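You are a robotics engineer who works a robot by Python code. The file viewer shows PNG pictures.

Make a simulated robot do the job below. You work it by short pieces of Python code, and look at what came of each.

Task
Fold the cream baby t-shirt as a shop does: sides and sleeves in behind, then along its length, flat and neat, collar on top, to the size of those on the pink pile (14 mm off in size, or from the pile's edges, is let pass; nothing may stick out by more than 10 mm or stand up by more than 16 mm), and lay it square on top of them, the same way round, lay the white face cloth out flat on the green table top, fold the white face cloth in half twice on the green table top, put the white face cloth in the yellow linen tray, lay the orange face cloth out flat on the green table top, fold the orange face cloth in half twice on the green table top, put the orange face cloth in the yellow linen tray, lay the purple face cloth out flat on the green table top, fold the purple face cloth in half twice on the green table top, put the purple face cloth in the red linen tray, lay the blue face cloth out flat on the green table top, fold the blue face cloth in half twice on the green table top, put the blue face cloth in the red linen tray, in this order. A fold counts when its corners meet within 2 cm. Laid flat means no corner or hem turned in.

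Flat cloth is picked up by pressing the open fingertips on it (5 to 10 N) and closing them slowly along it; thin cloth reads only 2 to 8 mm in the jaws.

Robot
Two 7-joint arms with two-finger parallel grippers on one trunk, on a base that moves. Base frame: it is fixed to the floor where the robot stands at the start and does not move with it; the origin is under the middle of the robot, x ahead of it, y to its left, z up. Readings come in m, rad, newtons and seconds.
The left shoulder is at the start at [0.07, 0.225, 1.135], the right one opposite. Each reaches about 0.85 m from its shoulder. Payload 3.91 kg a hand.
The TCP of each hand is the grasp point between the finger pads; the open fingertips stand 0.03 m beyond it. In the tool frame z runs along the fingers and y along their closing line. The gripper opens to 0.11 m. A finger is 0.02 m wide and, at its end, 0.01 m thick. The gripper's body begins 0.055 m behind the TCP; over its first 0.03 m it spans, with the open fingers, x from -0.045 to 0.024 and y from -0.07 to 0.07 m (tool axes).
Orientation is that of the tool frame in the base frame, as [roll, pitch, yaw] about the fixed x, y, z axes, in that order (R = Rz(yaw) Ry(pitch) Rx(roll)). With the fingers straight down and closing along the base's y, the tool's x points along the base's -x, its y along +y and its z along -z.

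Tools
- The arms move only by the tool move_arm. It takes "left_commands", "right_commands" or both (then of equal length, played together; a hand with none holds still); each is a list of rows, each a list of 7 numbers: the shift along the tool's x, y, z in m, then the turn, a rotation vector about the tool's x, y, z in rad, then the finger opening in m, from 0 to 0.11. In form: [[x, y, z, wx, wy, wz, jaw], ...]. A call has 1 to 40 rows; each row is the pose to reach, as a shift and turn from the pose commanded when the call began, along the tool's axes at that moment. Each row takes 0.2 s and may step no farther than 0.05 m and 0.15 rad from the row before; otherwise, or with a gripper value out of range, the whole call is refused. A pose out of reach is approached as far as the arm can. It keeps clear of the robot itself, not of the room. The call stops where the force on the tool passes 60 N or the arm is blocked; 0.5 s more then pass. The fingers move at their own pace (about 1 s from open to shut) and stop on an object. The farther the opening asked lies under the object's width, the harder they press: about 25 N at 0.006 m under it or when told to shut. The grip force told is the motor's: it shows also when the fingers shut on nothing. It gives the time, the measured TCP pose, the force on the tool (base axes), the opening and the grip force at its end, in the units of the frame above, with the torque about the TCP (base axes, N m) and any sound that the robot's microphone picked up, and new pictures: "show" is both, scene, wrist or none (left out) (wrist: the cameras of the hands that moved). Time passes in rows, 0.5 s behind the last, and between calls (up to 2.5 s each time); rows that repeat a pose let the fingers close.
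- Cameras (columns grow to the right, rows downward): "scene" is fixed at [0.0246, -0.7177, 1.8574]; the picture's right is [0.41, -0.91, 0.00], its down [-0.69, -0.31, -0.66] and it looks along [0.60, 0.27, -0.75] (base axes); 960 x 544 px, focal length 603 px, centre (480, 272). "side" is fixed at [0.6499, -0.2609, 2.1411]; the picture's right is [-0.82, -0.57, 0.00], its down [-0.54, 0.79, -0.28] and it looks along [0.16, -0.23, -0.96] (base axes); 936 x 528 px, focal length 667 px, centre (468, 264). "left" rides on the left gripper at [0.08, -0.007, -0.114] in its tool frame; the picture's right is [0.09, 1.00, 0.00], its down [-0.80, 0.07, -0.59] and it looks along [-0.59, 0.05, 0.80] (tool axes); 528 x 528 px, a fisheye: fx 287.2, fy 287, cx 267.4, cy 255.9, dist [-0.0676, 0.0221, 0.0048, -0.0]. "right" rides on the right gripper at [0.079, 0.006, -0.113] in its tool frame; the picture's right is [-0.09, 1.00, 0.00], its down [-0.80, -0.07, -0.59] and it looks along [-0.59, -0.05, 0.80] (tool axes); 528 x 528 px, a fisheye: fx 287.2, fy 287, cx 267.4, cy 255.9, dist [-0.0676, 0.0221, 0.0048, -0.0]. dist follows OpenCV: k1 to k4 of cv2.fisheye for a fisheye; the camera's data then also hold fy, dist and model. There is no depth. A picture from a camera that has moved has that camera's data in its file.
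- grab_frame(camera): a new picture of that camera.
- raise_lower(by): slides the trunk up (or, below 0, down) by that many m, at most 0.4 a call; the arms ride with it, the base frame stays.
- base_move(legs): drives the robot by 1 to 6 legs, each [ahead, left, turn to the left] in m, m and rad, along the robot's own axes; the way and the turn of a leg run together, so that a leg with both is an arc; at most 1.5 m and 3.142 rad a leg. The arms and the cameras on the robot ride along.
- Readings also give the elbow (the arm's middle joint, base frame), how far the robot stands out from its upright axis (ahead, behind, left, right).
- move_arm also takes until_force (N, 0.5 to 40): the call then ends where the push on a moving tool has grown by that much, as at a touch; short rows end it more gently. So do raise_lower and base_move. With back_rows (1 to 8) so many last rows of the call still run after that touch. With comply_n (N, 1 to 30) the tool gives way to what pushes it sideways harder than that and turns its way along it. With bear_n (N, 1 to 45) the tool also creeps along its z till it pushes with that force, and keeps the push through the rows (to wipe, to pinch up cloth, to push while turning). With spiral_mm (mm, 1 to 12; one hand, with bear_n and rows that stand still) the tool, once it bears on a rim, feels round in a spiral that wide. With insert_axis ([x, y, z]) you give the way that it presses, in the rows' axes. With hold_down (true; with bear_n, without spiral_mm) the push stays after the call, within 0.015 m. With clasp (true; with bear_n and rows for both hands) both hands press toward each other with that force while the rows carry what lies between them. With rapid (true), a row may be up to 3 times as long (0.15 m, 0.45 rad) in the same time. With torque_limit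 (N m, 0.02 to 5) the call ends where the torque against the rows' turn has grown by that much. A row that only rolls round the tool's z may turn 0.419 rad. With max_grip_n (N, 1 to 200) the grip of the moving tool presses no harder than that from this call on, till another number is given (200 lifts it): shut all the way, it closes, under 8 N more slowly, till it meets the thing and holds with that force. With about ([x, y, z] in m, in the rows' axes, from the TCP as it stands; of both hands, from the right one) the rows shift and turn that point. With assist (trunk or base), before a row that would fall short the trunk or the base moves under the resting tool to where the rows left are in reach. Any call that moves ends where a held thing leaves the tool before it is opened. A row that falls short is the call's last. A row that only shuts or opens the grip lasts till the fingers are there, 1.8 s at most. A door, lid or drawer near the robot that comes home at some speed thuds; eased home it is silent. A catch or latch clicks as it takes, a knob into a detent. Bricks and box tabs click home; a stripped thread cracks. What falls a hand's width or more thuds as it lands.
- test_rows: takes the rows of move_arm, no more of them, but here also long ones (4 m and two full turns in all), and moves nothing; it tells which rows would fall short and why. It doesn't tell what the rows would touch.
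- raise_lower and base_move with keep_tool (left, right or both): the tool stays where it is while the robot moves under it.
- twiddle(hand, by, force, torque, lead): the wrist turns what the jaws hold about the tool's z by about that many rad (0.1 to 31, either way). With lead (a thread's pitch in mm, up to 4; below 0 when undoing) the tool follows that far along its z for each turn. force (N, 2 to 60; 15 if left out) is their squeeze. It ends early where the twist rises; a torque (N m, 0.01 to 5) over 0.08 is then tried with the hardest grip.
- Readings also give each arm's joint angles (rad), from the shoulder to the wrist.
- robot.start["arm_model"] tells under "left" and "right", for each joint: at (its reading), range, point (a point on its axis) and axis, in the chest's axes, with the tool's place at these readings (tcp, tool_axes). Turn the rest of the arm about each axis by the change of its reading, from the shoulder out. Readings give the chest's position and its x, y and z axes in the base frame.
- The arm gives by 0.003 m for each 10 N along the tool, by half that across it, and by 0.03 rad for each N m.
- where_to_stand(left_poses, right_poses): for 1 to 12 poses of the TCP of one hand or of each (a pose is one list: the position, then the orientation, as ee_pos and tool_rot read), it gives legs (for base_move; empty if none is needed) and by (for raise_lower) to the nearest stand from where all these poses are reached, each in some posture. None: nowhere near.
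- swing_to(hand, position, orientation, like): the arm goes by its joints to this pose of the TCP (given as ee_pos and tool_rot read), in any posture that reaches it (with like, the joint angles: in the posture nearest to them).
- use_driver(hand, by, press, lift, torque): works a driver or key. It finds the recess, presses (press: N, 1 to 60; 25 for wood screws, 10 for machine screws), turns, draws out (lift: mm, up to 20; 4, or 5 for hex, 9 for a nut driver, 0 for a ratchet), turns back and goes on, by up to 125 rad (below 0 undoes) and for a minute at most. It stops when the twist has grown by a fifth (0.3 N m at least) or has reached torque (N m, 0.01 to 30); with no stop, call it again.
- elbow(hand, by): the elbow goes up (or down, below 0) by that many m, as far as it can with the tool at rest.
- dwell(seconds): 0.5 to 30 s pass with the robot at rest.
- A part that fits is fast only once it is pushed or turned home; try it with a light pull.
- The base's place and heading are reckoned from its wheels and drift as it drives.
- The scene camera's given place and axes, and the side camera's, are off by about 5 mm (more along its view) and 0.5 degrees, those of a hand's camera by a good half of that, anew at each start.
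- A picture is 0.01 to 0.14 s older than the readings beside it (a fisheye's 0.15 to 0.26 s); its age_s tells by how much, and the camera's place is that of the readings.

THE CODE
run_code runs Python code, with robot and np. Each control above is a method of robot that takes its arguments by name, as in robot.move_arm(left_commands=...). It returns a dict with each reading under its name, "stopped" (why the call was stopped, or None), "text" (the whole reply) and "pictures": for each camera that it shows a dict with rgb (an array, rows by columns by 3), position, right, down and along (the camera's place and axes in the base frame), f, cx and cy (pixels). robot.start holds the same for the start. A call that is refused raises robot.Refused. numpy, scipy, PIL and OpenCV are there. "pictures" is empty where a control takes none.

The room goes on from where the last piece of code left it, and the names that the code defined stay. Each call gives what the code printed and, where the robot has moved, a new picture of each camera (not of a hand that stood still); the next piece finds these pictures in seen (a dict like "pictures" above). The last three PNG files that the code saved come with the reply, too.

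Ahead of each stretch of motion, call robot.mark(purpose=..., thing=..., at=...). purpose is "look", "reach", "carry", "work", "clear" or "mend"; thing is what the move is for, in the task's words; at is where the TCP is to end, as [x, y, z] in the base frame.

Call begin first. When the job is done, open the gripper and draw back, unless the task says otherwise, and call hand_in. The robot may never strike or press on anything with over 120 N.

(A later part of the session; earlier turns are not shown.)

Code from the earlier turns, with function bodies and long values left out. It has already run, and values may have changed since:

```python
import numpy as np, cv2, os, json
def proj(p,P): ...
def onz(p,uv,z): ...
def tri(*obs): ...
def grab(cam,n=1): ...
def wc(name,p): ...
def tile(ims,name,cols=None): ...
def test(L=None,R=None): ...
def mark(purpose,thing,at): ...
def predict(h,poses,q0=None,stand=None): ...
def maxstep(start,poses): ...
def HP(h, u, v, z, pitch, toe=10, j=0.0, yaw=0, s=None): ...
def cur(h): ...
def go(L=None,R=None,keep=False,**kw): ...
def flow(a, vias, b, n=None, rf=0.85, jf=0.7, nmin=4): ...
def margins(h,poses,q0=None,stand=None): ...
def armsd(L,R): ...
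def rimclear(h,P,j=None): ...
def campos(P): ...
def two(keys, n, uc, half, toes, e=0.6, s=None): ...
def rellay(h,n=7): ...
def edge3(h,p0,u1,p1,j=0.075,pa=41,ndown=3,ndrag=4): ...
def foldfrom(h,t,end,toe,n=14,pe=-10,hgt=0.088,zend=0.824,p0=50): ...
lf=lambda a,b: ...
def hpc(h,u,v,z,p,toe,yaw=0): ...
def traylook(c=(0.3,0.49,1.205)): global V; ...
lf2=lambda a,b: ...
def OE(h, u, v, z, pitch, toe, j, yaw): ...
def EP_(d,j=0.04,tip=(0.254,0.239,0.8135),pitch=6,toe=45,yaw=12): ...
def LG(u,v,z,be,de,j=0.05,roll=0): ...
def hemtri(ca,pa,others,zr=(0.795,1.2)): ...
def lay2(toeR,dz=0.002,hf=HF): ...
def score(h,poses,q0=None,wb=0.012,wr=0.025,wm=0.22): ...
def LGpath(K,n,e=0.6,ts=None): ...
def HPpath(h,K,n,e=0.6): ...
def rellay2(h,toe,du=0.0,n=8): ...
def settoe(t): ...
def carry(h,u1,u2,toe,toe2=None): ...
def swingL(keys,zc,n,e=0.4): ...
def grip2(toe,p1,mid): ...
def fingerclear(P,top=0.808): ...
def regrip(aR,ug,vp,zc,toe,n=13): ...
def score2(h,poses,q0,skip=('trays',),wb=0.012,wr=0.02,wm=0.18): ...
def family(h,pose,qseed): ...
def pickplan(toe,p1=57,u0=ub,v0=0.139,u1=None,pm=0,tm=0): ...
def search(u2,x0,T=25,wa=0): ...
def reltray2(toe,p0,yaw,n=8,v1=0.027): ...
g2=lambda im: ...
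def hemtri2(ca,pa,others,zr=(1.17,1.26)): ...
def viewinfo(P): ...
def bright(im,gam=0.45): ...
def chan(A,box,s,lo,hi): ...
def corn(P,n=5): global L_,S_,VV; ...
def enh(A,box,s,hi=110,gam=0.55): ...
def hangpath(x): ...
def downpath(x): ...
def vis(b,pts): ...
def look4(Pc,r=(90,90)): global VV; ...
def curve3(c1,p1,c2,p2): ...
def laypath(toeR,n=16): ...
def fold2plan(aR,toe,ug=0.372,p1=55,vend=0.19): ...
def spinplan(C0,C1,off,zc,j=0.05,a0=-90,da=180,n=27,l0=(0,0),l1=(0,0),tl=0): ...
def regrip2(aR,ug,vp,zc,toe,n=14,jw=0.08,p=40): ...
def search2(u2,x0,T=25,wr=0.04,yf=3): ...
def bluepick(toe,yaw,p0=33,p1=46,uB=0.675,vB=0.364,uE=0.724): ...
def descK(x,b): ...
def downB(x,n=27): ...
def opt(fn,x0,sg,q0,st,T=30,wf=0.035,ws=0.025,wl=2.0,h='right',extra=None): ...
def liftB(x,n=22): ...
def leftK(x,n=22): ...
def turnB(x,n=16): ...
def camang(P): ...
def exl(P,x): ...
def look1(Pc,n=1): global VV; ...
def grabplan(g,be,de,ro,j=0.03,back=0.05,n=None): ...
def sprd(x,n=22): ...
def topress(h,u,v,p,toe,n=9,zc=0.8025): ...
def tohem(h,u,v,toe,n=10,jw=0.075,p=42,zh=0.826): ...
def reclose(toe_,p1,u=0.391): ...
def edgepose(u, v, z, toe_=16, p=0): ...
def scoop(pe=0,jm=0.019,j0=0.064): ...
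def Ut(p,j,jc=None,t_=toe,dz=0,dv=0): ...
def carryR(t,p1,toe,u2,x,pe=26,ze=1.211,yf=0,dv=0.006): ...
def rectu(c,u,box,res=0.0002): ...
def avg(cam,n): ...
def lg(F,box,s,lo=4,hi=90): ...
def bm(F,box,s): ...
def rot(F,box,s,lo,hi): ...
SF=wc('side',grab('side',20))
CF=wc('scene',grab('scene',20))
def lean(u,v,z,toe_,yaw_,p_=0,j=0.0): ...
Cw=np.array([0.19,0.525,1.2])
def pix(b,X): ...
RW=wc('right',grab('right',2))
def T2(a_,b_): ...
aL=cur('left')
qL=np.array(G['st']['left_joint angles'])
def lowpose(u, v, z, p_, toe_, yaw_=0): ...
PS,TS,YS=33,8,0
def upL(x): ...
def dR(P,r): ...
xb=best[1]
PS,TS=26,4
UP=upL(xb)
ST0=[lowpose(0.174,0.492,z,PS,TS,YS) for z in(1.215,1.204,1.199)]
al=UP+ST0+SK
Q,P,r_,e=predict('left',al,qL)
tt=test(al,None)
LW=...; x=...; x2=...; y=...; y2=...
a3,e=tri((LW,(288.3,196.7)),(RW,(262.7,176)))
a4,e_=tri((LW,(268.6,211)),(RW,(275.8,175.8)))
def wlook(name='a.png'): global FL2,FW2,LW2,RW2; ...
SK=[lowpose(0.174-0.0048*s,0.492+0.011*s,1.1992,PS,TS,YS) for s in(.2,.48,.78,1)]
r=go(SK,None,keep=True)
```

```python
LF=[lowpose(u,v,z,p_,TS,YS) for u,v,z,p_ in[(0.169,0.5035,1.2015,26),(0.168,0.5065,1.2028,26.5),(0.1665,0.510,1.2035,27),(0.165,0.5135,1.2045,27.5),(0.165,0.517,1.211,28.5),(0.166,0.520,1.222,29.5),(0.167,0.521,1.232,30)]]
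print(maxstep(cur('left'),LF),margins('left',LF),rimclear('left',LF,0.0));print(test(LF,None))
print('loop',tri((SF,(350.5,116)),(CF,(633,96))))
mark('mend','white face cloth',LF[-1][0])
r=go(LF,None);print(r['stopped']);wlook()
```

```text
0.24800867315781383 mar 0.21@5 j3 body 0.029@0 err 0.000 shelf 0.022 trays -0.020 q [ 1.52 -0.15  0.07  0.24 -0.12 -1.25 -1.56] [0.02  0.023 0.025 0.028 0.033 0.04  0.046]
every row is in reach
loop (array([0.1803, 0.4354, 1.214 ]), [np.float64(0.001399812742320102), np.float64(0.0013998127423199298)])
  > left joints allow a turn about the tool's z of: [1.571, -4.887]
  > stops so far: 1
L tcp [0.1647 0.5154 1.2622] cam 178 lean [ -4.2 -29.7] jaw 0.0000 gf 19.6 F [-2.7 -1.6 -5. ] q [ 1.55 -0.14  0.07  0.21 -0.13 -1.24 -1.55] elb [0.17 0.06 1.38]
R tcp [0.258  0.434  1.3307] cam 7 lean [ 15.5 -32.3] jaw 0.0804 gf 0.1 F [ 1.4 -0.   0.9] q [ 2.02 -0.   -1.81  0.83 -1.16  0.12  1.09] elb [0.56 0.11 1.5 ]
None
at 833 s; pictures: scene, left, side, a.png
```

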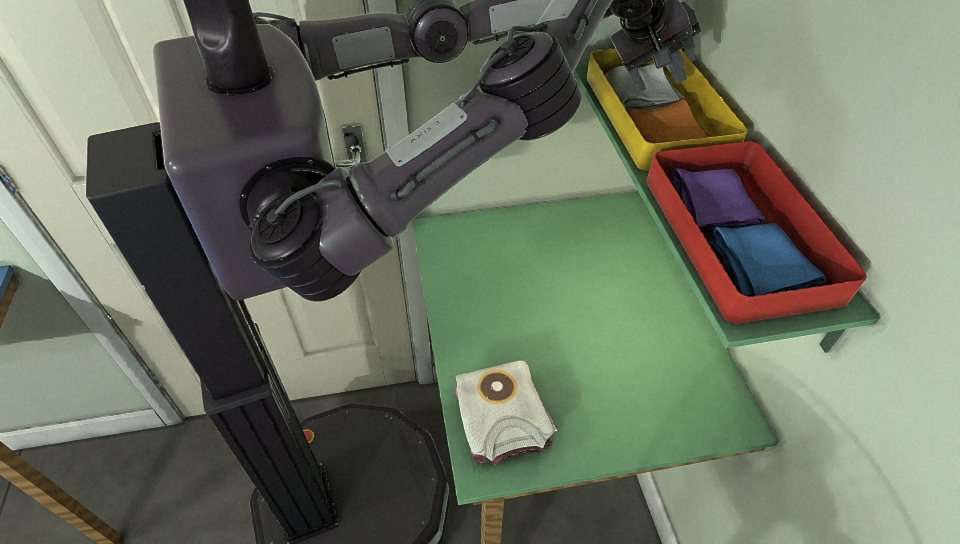

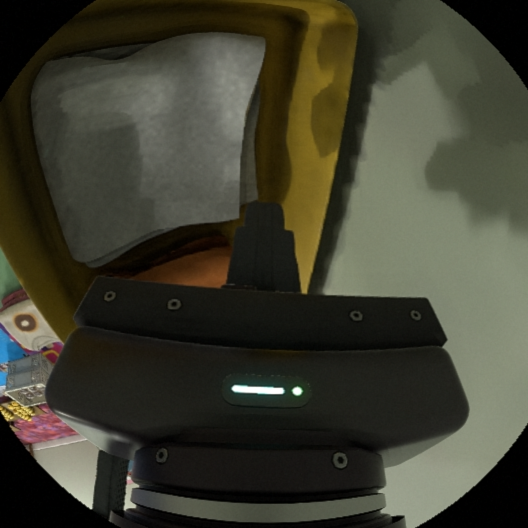

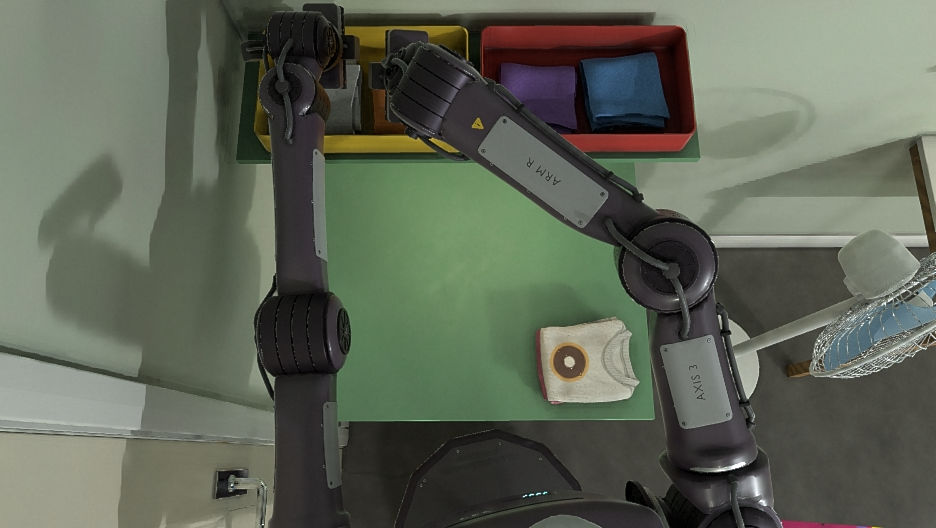

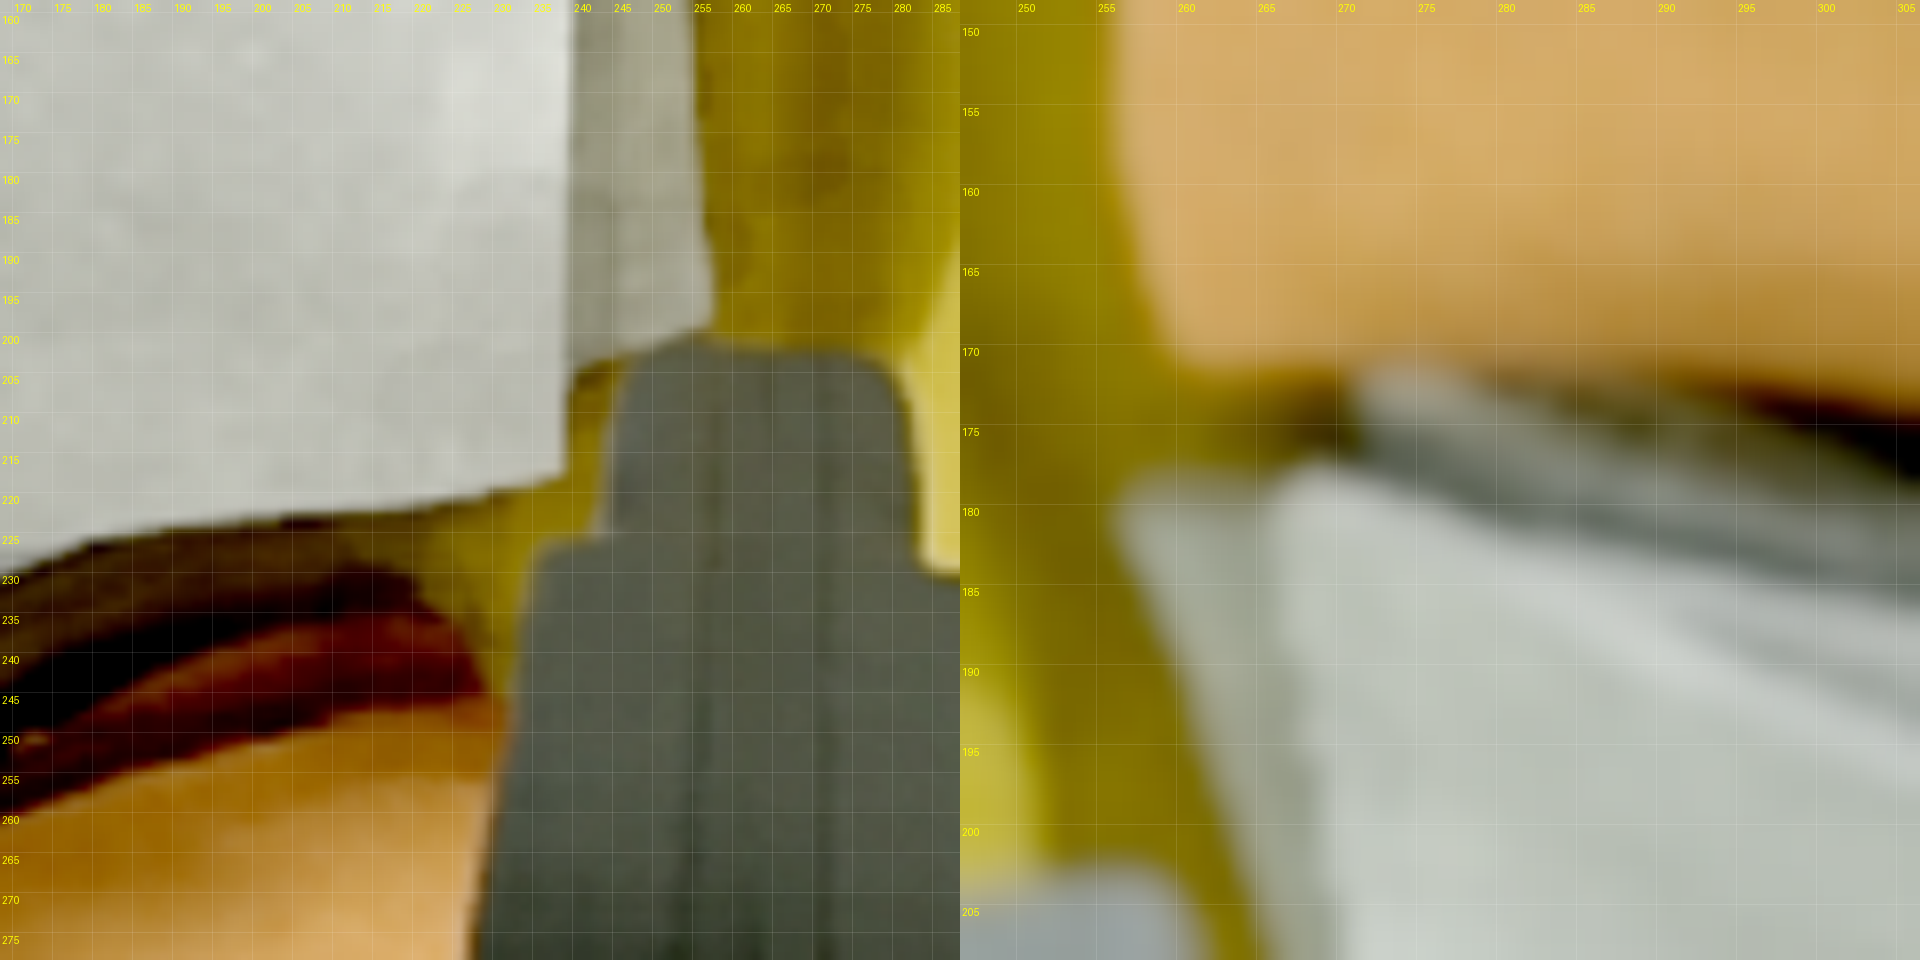

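```python
b3,e3=tri((LW2,(258,199.5)),(RW2,(255.8,177.8)));b4,e4=tri((LW2,(239.3,218)),(RW2,(266.5,176.8)))
b2=onz(RW2,(271,171),1.192)
print(np.round(b3,4),e3[0],np.round(b4,4),e4[0],np.round(b2,4),np.round(onz(RW,(270.5,170.8),1.192),4))
f2=lambda a,b:round(1000*np.linalg.norm((a-b)[:2]),1)
print('34',f2(b3,b4),'32',f2(b3,b2),'42',f2(b4,b2),'3D',np.linalg.norm(b3-b4),np.linalg.norm(b3-b2))
for z in(1.185,1.188,1.192):print(z,np.round(onz(RW2,(271,171),z),4),f2(b3,onz(RW2,(271,171),z)))
FS=avg('side',30);tile([lg(FS,(335,45,385,95),18,10,150),lg(FW2,(245,160,345,215),10,10,190)],'a.png',2)
```

```text
[0.179  0.5479 1.1995] 0.000683823806928779 [0.1878 0.5309 1.2036] 0.0001018629442645372 [0.1874 0.5323 1.192 ] [0.1879 0.532  1.192 ]
34 19.2 32 17.7 42 1.5 3D 0.019605164522568427 0.01927459158962185
1.185 [0.1815 0.5374 1.185 ] 10.8
1.188 [0.184  0.5352 1.188 ] 13.7
1.192 [0.1874 0.5323 1.192 ] 17.7
at 833 s; pictures: a.png
```

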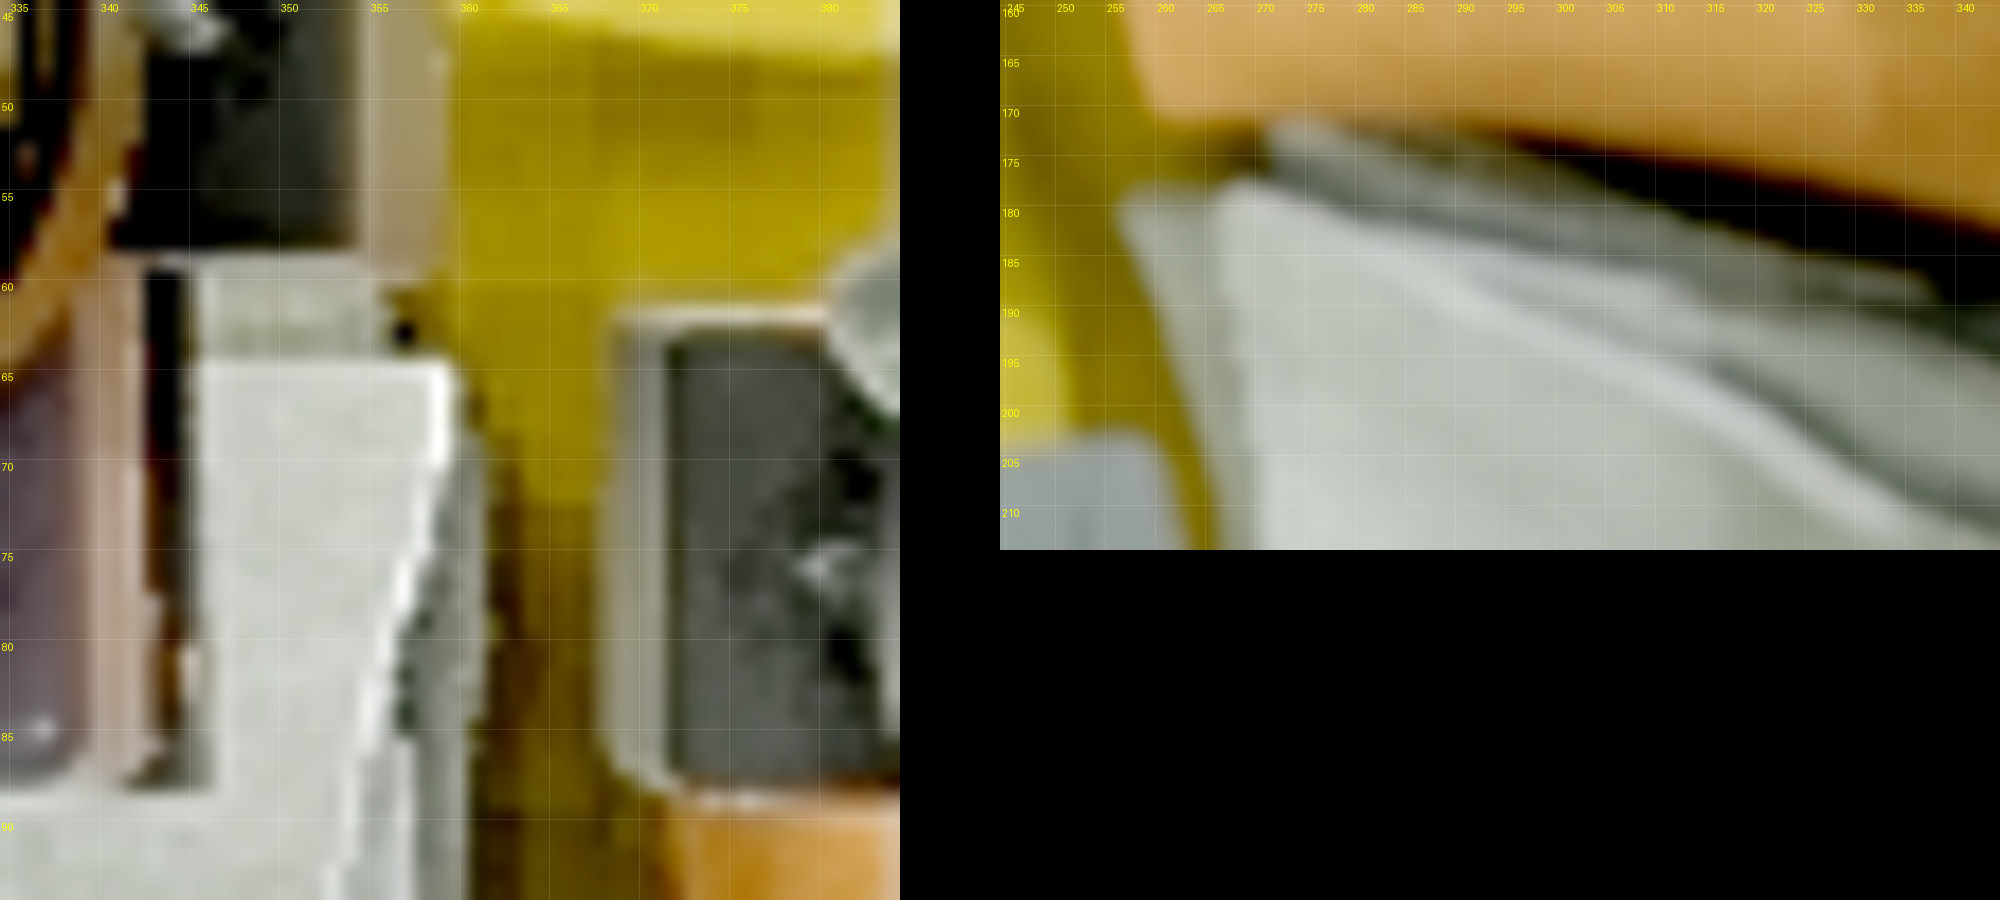

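```python
BK=[lowpose(u,v,z,p_,TS,YS) for u,v,z,p_ in[(0.166,0.516,1.222,29),(0.1655,0.510,1.209,28),(0.1655,0.507,1.2015,27),(0.166,0.5055,1.1992,26.5),(0.1675,0.502,1.1992,26),(0.1695,0.498,1.1992,26),(0.1712,0.4945,1.1992,26),(0.172,0.493,1.1992,26)]]
print(maxstep(cur('left'),BK),margins('left',BK),rimclear('left',BK,0.0))
mark('mend','white face cloth',BK[-1][0])
r=go(BK,None,keep=True);print(r['stopped']);wlook()
```

```text
0.31046723225448886 mar 0.27@7 j1 body 0.030@7 err 0.000 shelf 0.019 trays -0.020 q [ 1.31 -0.13  0.03  0.55 -0.35 -1.42 -1.34] [0.037 0.026 0.022 0.02  0.018 0.014 0.011 0.01 ]
  > left joints allow a turn about the tool's z of: [2.094, -2.269]
  > stops so far: 1
L tcp [0.1694 0.4811 1.2293] cam 179 lean [ -3.8 -26.2] jaw 0.0000 gf 19.6 F [-3.8  0.9 -2. ] q [ 1.3  -0.11  0.02  0.6  -0.53 -1.43 -1.17] elb [0.16 0.05 1.31]
R tcp [0.2577 0.4338 1.3307] cam 7 lean [ 15.5 -32.3] jaw 0.0804 gf 0.1 F [-0.9 -0.5  0.3] q [ 2.03 -0.   -1.84  0.83 -1.14  0.15  1.11] elb [0.56 0.11 1.5 ]
None
at 835 s; pictures: scene, left, side, a.png
```

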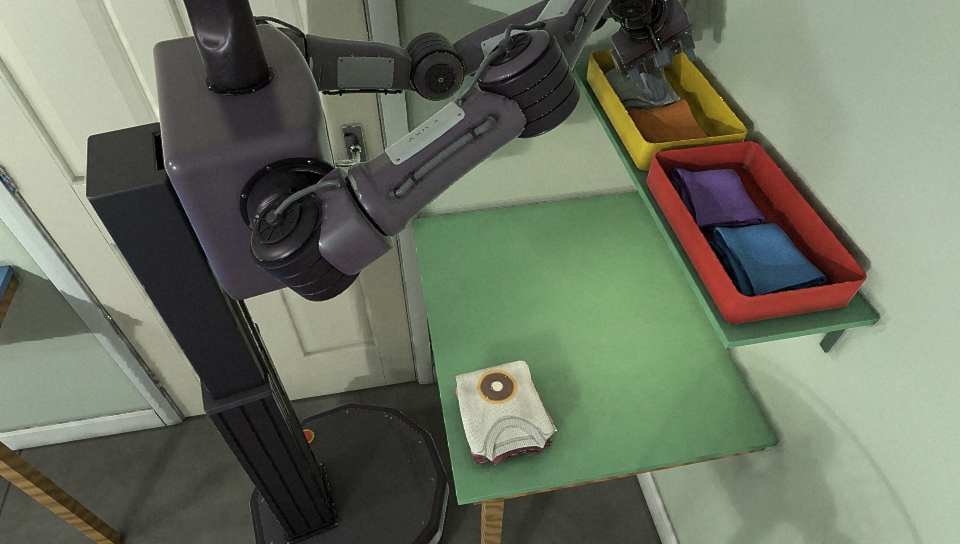

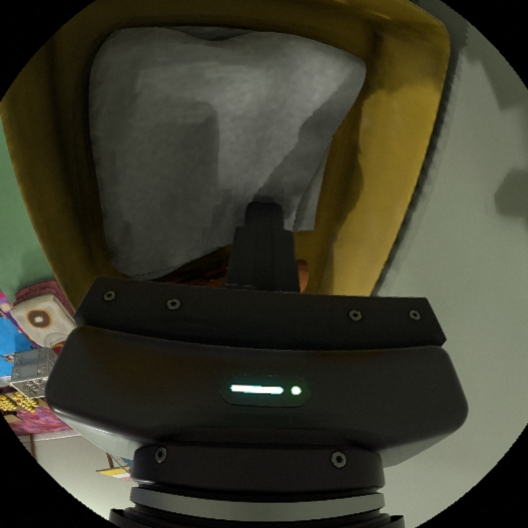

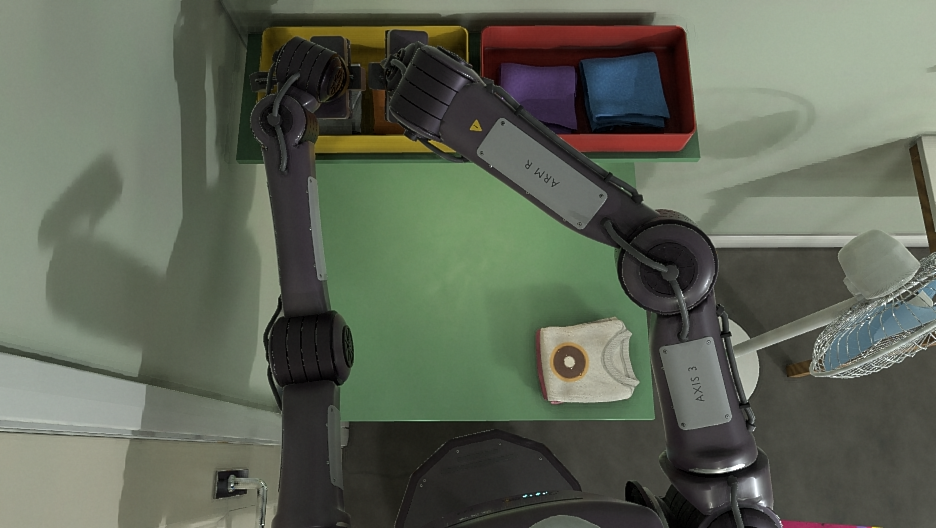

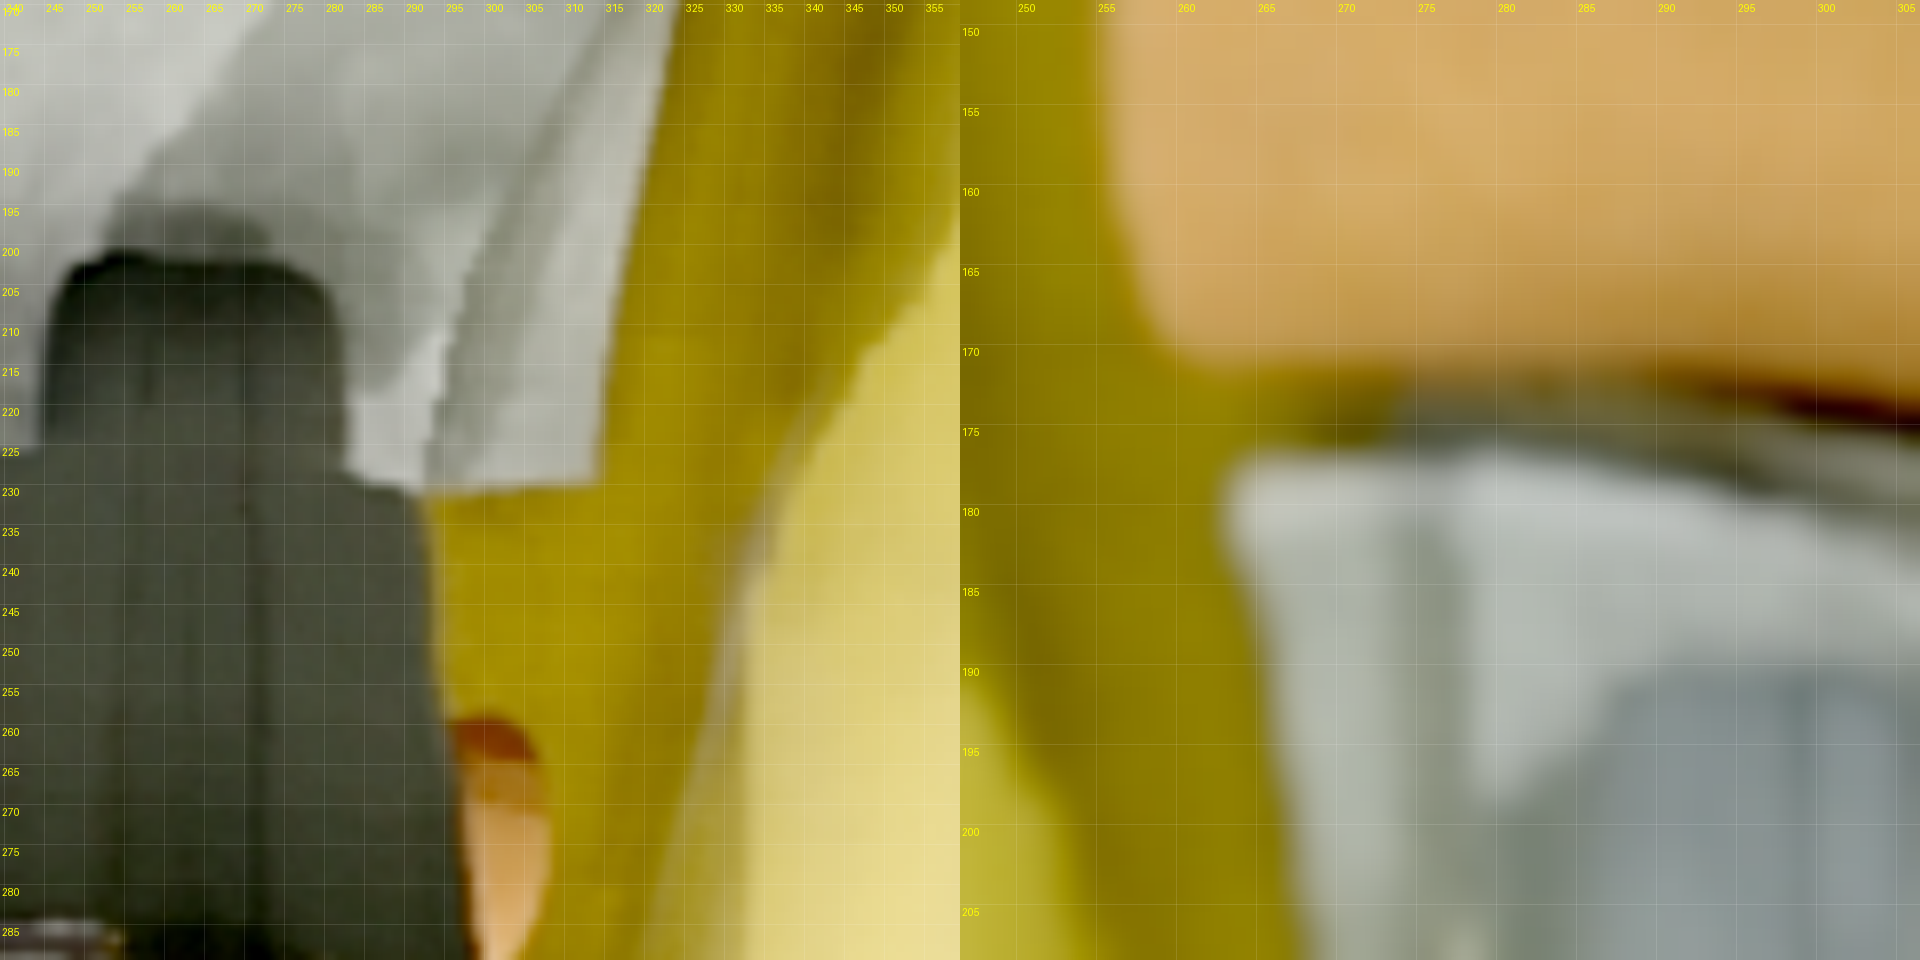

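```python
LF=[lowpose(u,v,z,p_,TS,YS) for u,v,z,p_ in[(0.1712,0.495,1.1995,26),(0.170,0.498,1.2008,26),(0.1685,0.5015,1.2022,26.5),(0.167,0.505,1.203,27),(0.1655,0.509,1.2036,27.5),(0.164,0.513,1.2045,28),(0.1635,0.516,1.210,28.5),(0.163,0.517,1.222,29.5),(0.162,0.516,1.232,30)]]
print(maxstep(cur('left'),LF),margins('left',LF),rimclear('left',LF,0.0))
mark('mend','white face cloth',LF[-1][0])
r=go(LF,None);print(r['stopped']);wlook()
```

```text
0.2634056383232706 mar 0.19@6 j3 body 0.030@6 err 0.000 shelf 0.020 trays -0.020 q [ 1.5  -0.1   0.    0.29 -0.38 -1.26 -1.31] [0.012 0.015 0.018 0.021 0.024 0.027 0.031 0.037 0.043]
  > left joints allow a turn about the tool's z of: [1.92, -2.269]
  > stops so far: 1
L tcp [0.1595 0.5011 1.2617] cam 178 lean [ -3.4 -29.9] jaw 0.0000 gf 19.5 F [-2.5 -0.8 -3. ] q [ 1.42 -0.09  0.    0.45 -0.46 -1.33 -1.23] elb [0.16 0.06 1.34]
R tcp [0.258  0.4339 1.3303] cam 7 lean [ 15.6 -32.3] jaw 0.0804 gf 0.1 F [ 0.3 -0.4 -1.3] q [ 2.03 -0.   -1.84  0.84 -1.14  0.15  1.11] elb [0.56 0.11 1.5 ]
None
at 838 s; pictures: scene, left, side, a.png
```

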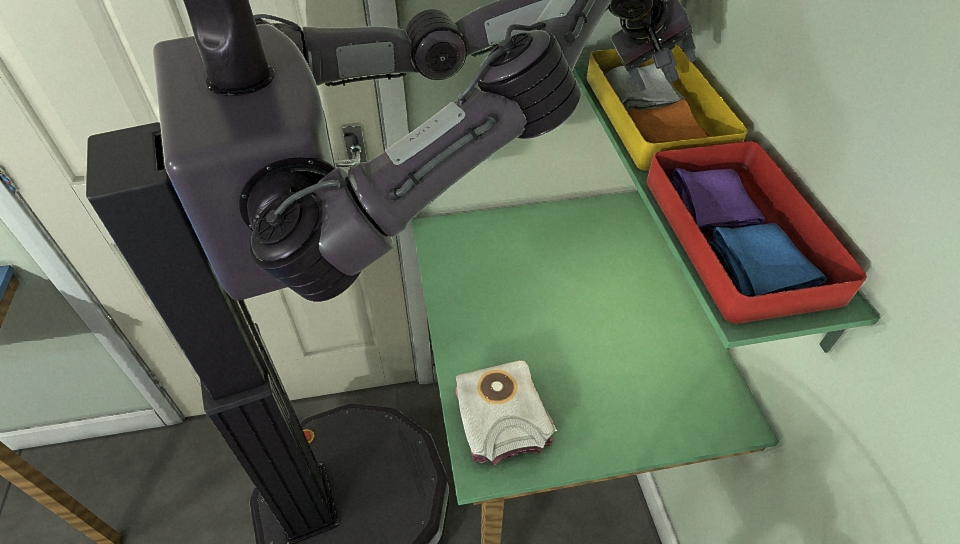

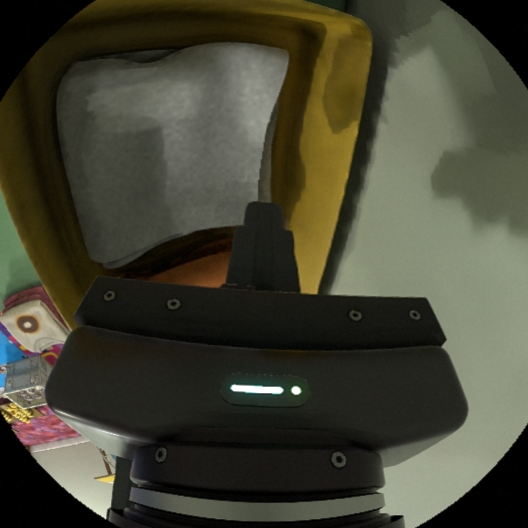

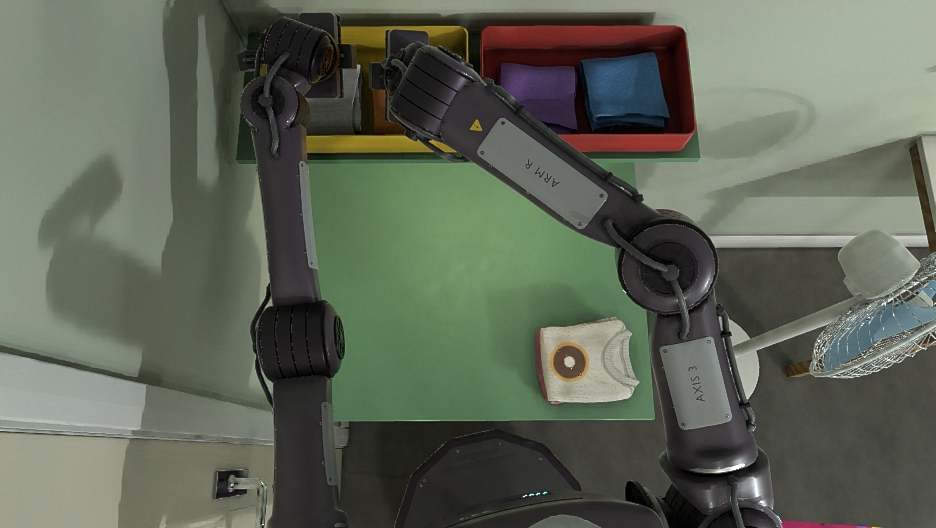

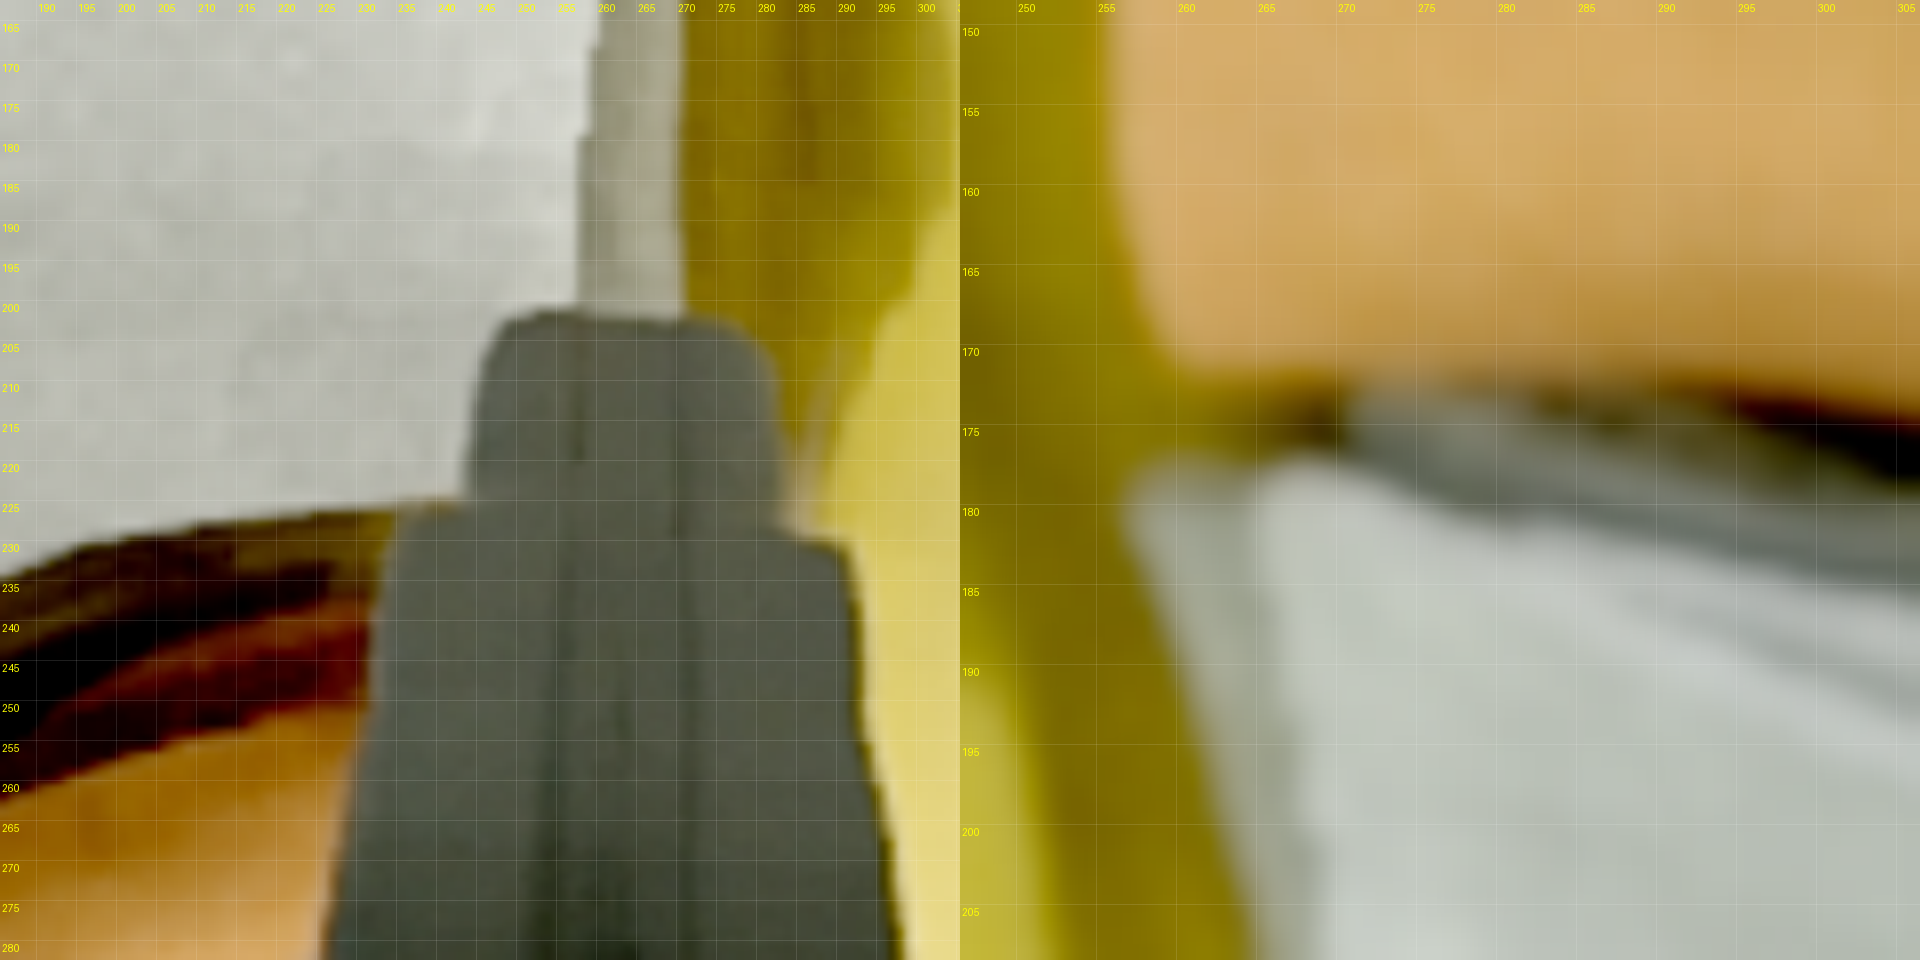

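```python
c3,e3=tri((LW2,(271.7,206)),(RW2,(256.2,176.7)));c4,e4=tri((LW2,(257.3,222.5)),(RW2,(265,176.5)))
c2=onz(RW2,(270.7,171.5),1.192)
print(np.round(c3,4),e3[0],np.round(c4,4),e4[0],np.round(c2,4),'34',f2(c3,c4),'32',f2(c3,c2),'42',f2(c4,c2))
FS=avg('side',30);tile([lg(FS,(335,45,385,95),18,10,150),lg(FW2,(245,160,345,215),10,10,190)],'a.png',2)
```

```text
[0.1809 0.5467 1.199 ] 0.000847914190900743 [0.1887 0.5316 1.2041] 8.799507581945639e-05 [0.1871 0.5323 1.192 ] 34 17.0 32 15.7 42 1.8
at 838 s; pictures: a.png
```

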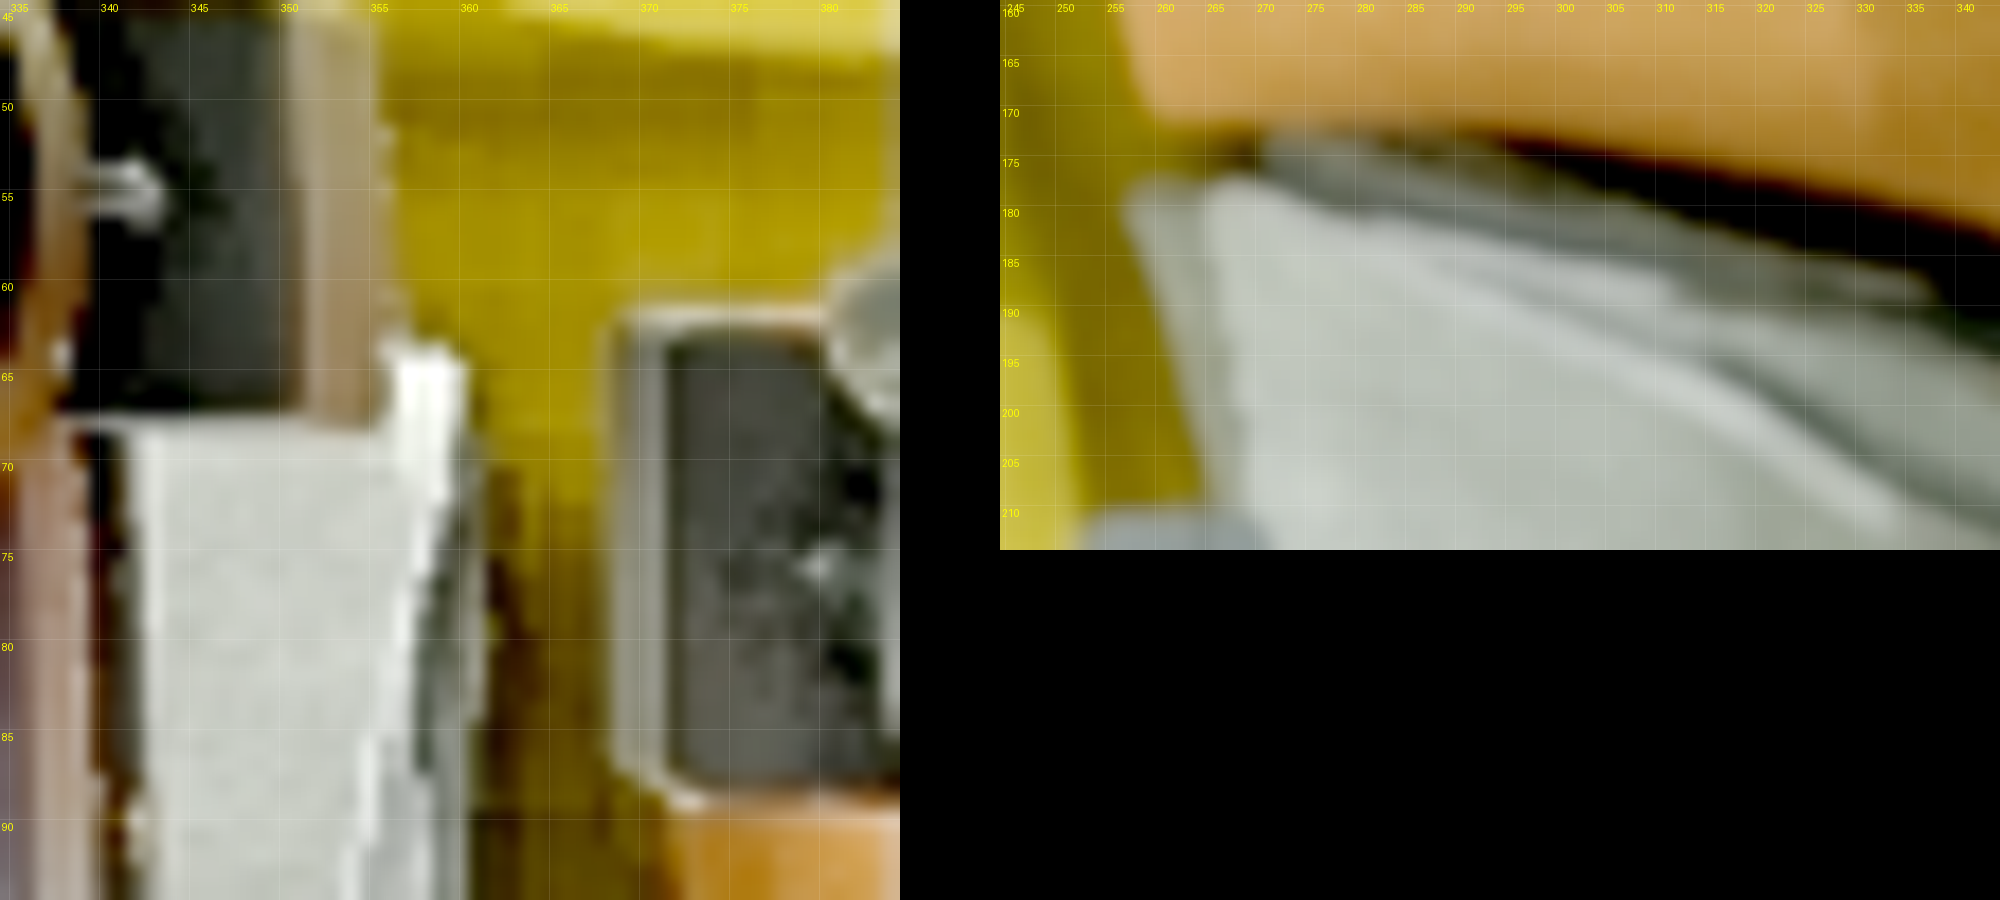

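```python
aL=cur('left');aR=cur('right')
bL=HP('left',0.168,0.485,1.285,34,6,0.07);WL=flow(aL,[],bL,n=5,jf=1.0)
bR=HP('right',0.345,0.455,1.318,31,16,0.08,0);WR=flow(aR,[],bR,n=5)
print(maxstep(aL,WL),margins('left',WL),rimclear('left',WL));print(maxstep(aR,WR),margins('right',WR),armsd(WL,WR))
print(np.round([min((r[0]+r[1]@np.array([0,s*(r[2]/2+.0085),0.03]))[2] for s in(1,-1)) for r in WL],3),pix(bR,np.array([0.328,0.53,1.205])))
mark('clear','white face cloth',bL[0])
r=go(WL,WR);print(r['stopped'])
LW3=wc('left',grab('left',1));FL3=avg('left',25);RW3=wc('right',grab('right',1));FW3=avg('right',40)
x,y=proj(LW3,(0.186,0.538,1.2)).astype(int);x2,y2=proj(RW3,(0.328,0.532,1.205)).astype(int)
tile([lg(FL3,(x-27,y-27,x+27,y+27),18,10,190),lg(FW3,(x2-27,y2-27,x2+27,y2+27),18,6,150)],'a.png',2)
```

```text
0.3529413284846284 mar 0.27@4 j1 body 0.030@4 err 0.000 trays -0.011 q [ 1.29 -0.13  0.13  0.8  -0.65 -1.51 -1.12] [0.042 0.048 0.058 0.059 0.053]
0.5817794894152328 mar 0.30@4 j4 body 0.030@0 err 0.000  q [ 2.07  0.28 -1.83  1.06 -1.17  0.19  1.  ] [0.049 0.072 0.099 0.123 0.133]
Traceback (most recent call last):
  File "code557", line 5, in <module>
    print(np.round([min((r[0]+r[1]@np.array([0,s*(r[2]/2+.0085),0.03]))[2] for s in(1,-1)) for r in WL],3),pix(bR,np.array([0.328,0.53,1.205])))
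                                                                                                           ~~~^^^^^^^^^^^^^^^^^^^^^^^^^^^^^^^^^
  File "code542", line 4, in pix
    d=b[1].T@(X-b[0])-np.array([0.079,0.006,-0.113]);c=np.array([d@rt,d@dn,d@al]);th=np.arctan2(np.hypot(*c[:2]),c[2]);r=287*th*(1-0.0676*th**2+0.0221*th**4)
                                                                           ~^~~
ValueError: setting an array element with a sequence. The requested array has an inhomogeneous shape after 2 dimensions. The detected shape was (26, 3) + inhomogeneous part.
at 838 s; pictures: none, as the robot has not moved
```

```python
print(np.round([min((r[0]+r[1]@np.array([0,s*(r[2]/2+.0085),0.03]))[2] for s in(1,-1)) for r in WL],3))
mark('clear','white face cloth',bL[0])
r=go(WL,WR);print(r['stopped'])
LW3=wc('left',grab('left',1));FL3=avg('left',25);RW3=wc('right',grab('right',1));FW3=avg('right',40)
x,y=proj(LW3,(0.186,0.538,1.2)).astype(int);x2,y2=proj(RW3,(0.328,0.532,1.205)).astype(int)
tile([lg(FL3,(x-27,y-27,x+27,y+27),18,10,190),lg(FW3,(x2-27,y2-27,x2+27,y2+27),18,6,150)],'a.png',2)
```

```text
[1.234 1.242 1.251 1.258 1.261]
  > left joints allow a turn about the tool's z of: [2.618, -6.109]
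  > right joints allow a turn about the tool's z of: [2.269, -4.538]
  > stops so far: 1
L tcp [0.1654 0.468  1.3096] cam 177 lean [ -6.3 -33.9] jaw 0.0701 gf 0.1 F [-1.5 -1.4 -4. ] q [ 1.28 -0.13  0.16  0.84 -0.67 -1.53 -1.11] elb [0.17 0.05 1.3 ]
R tcp [0.3539 0.4394 1.3432] cam 8 lean [ 16.  -30.1] jaw 0.0804 gf 0.1 F [-0.1  0.1 -0.2] q [ 2.09  0.29 -1.83  1.1  -1.17  0.17  1.02] elb [0.65 0.12 1.51]
None
at 840 s; pictures: scene, right, left, side, a.png
```

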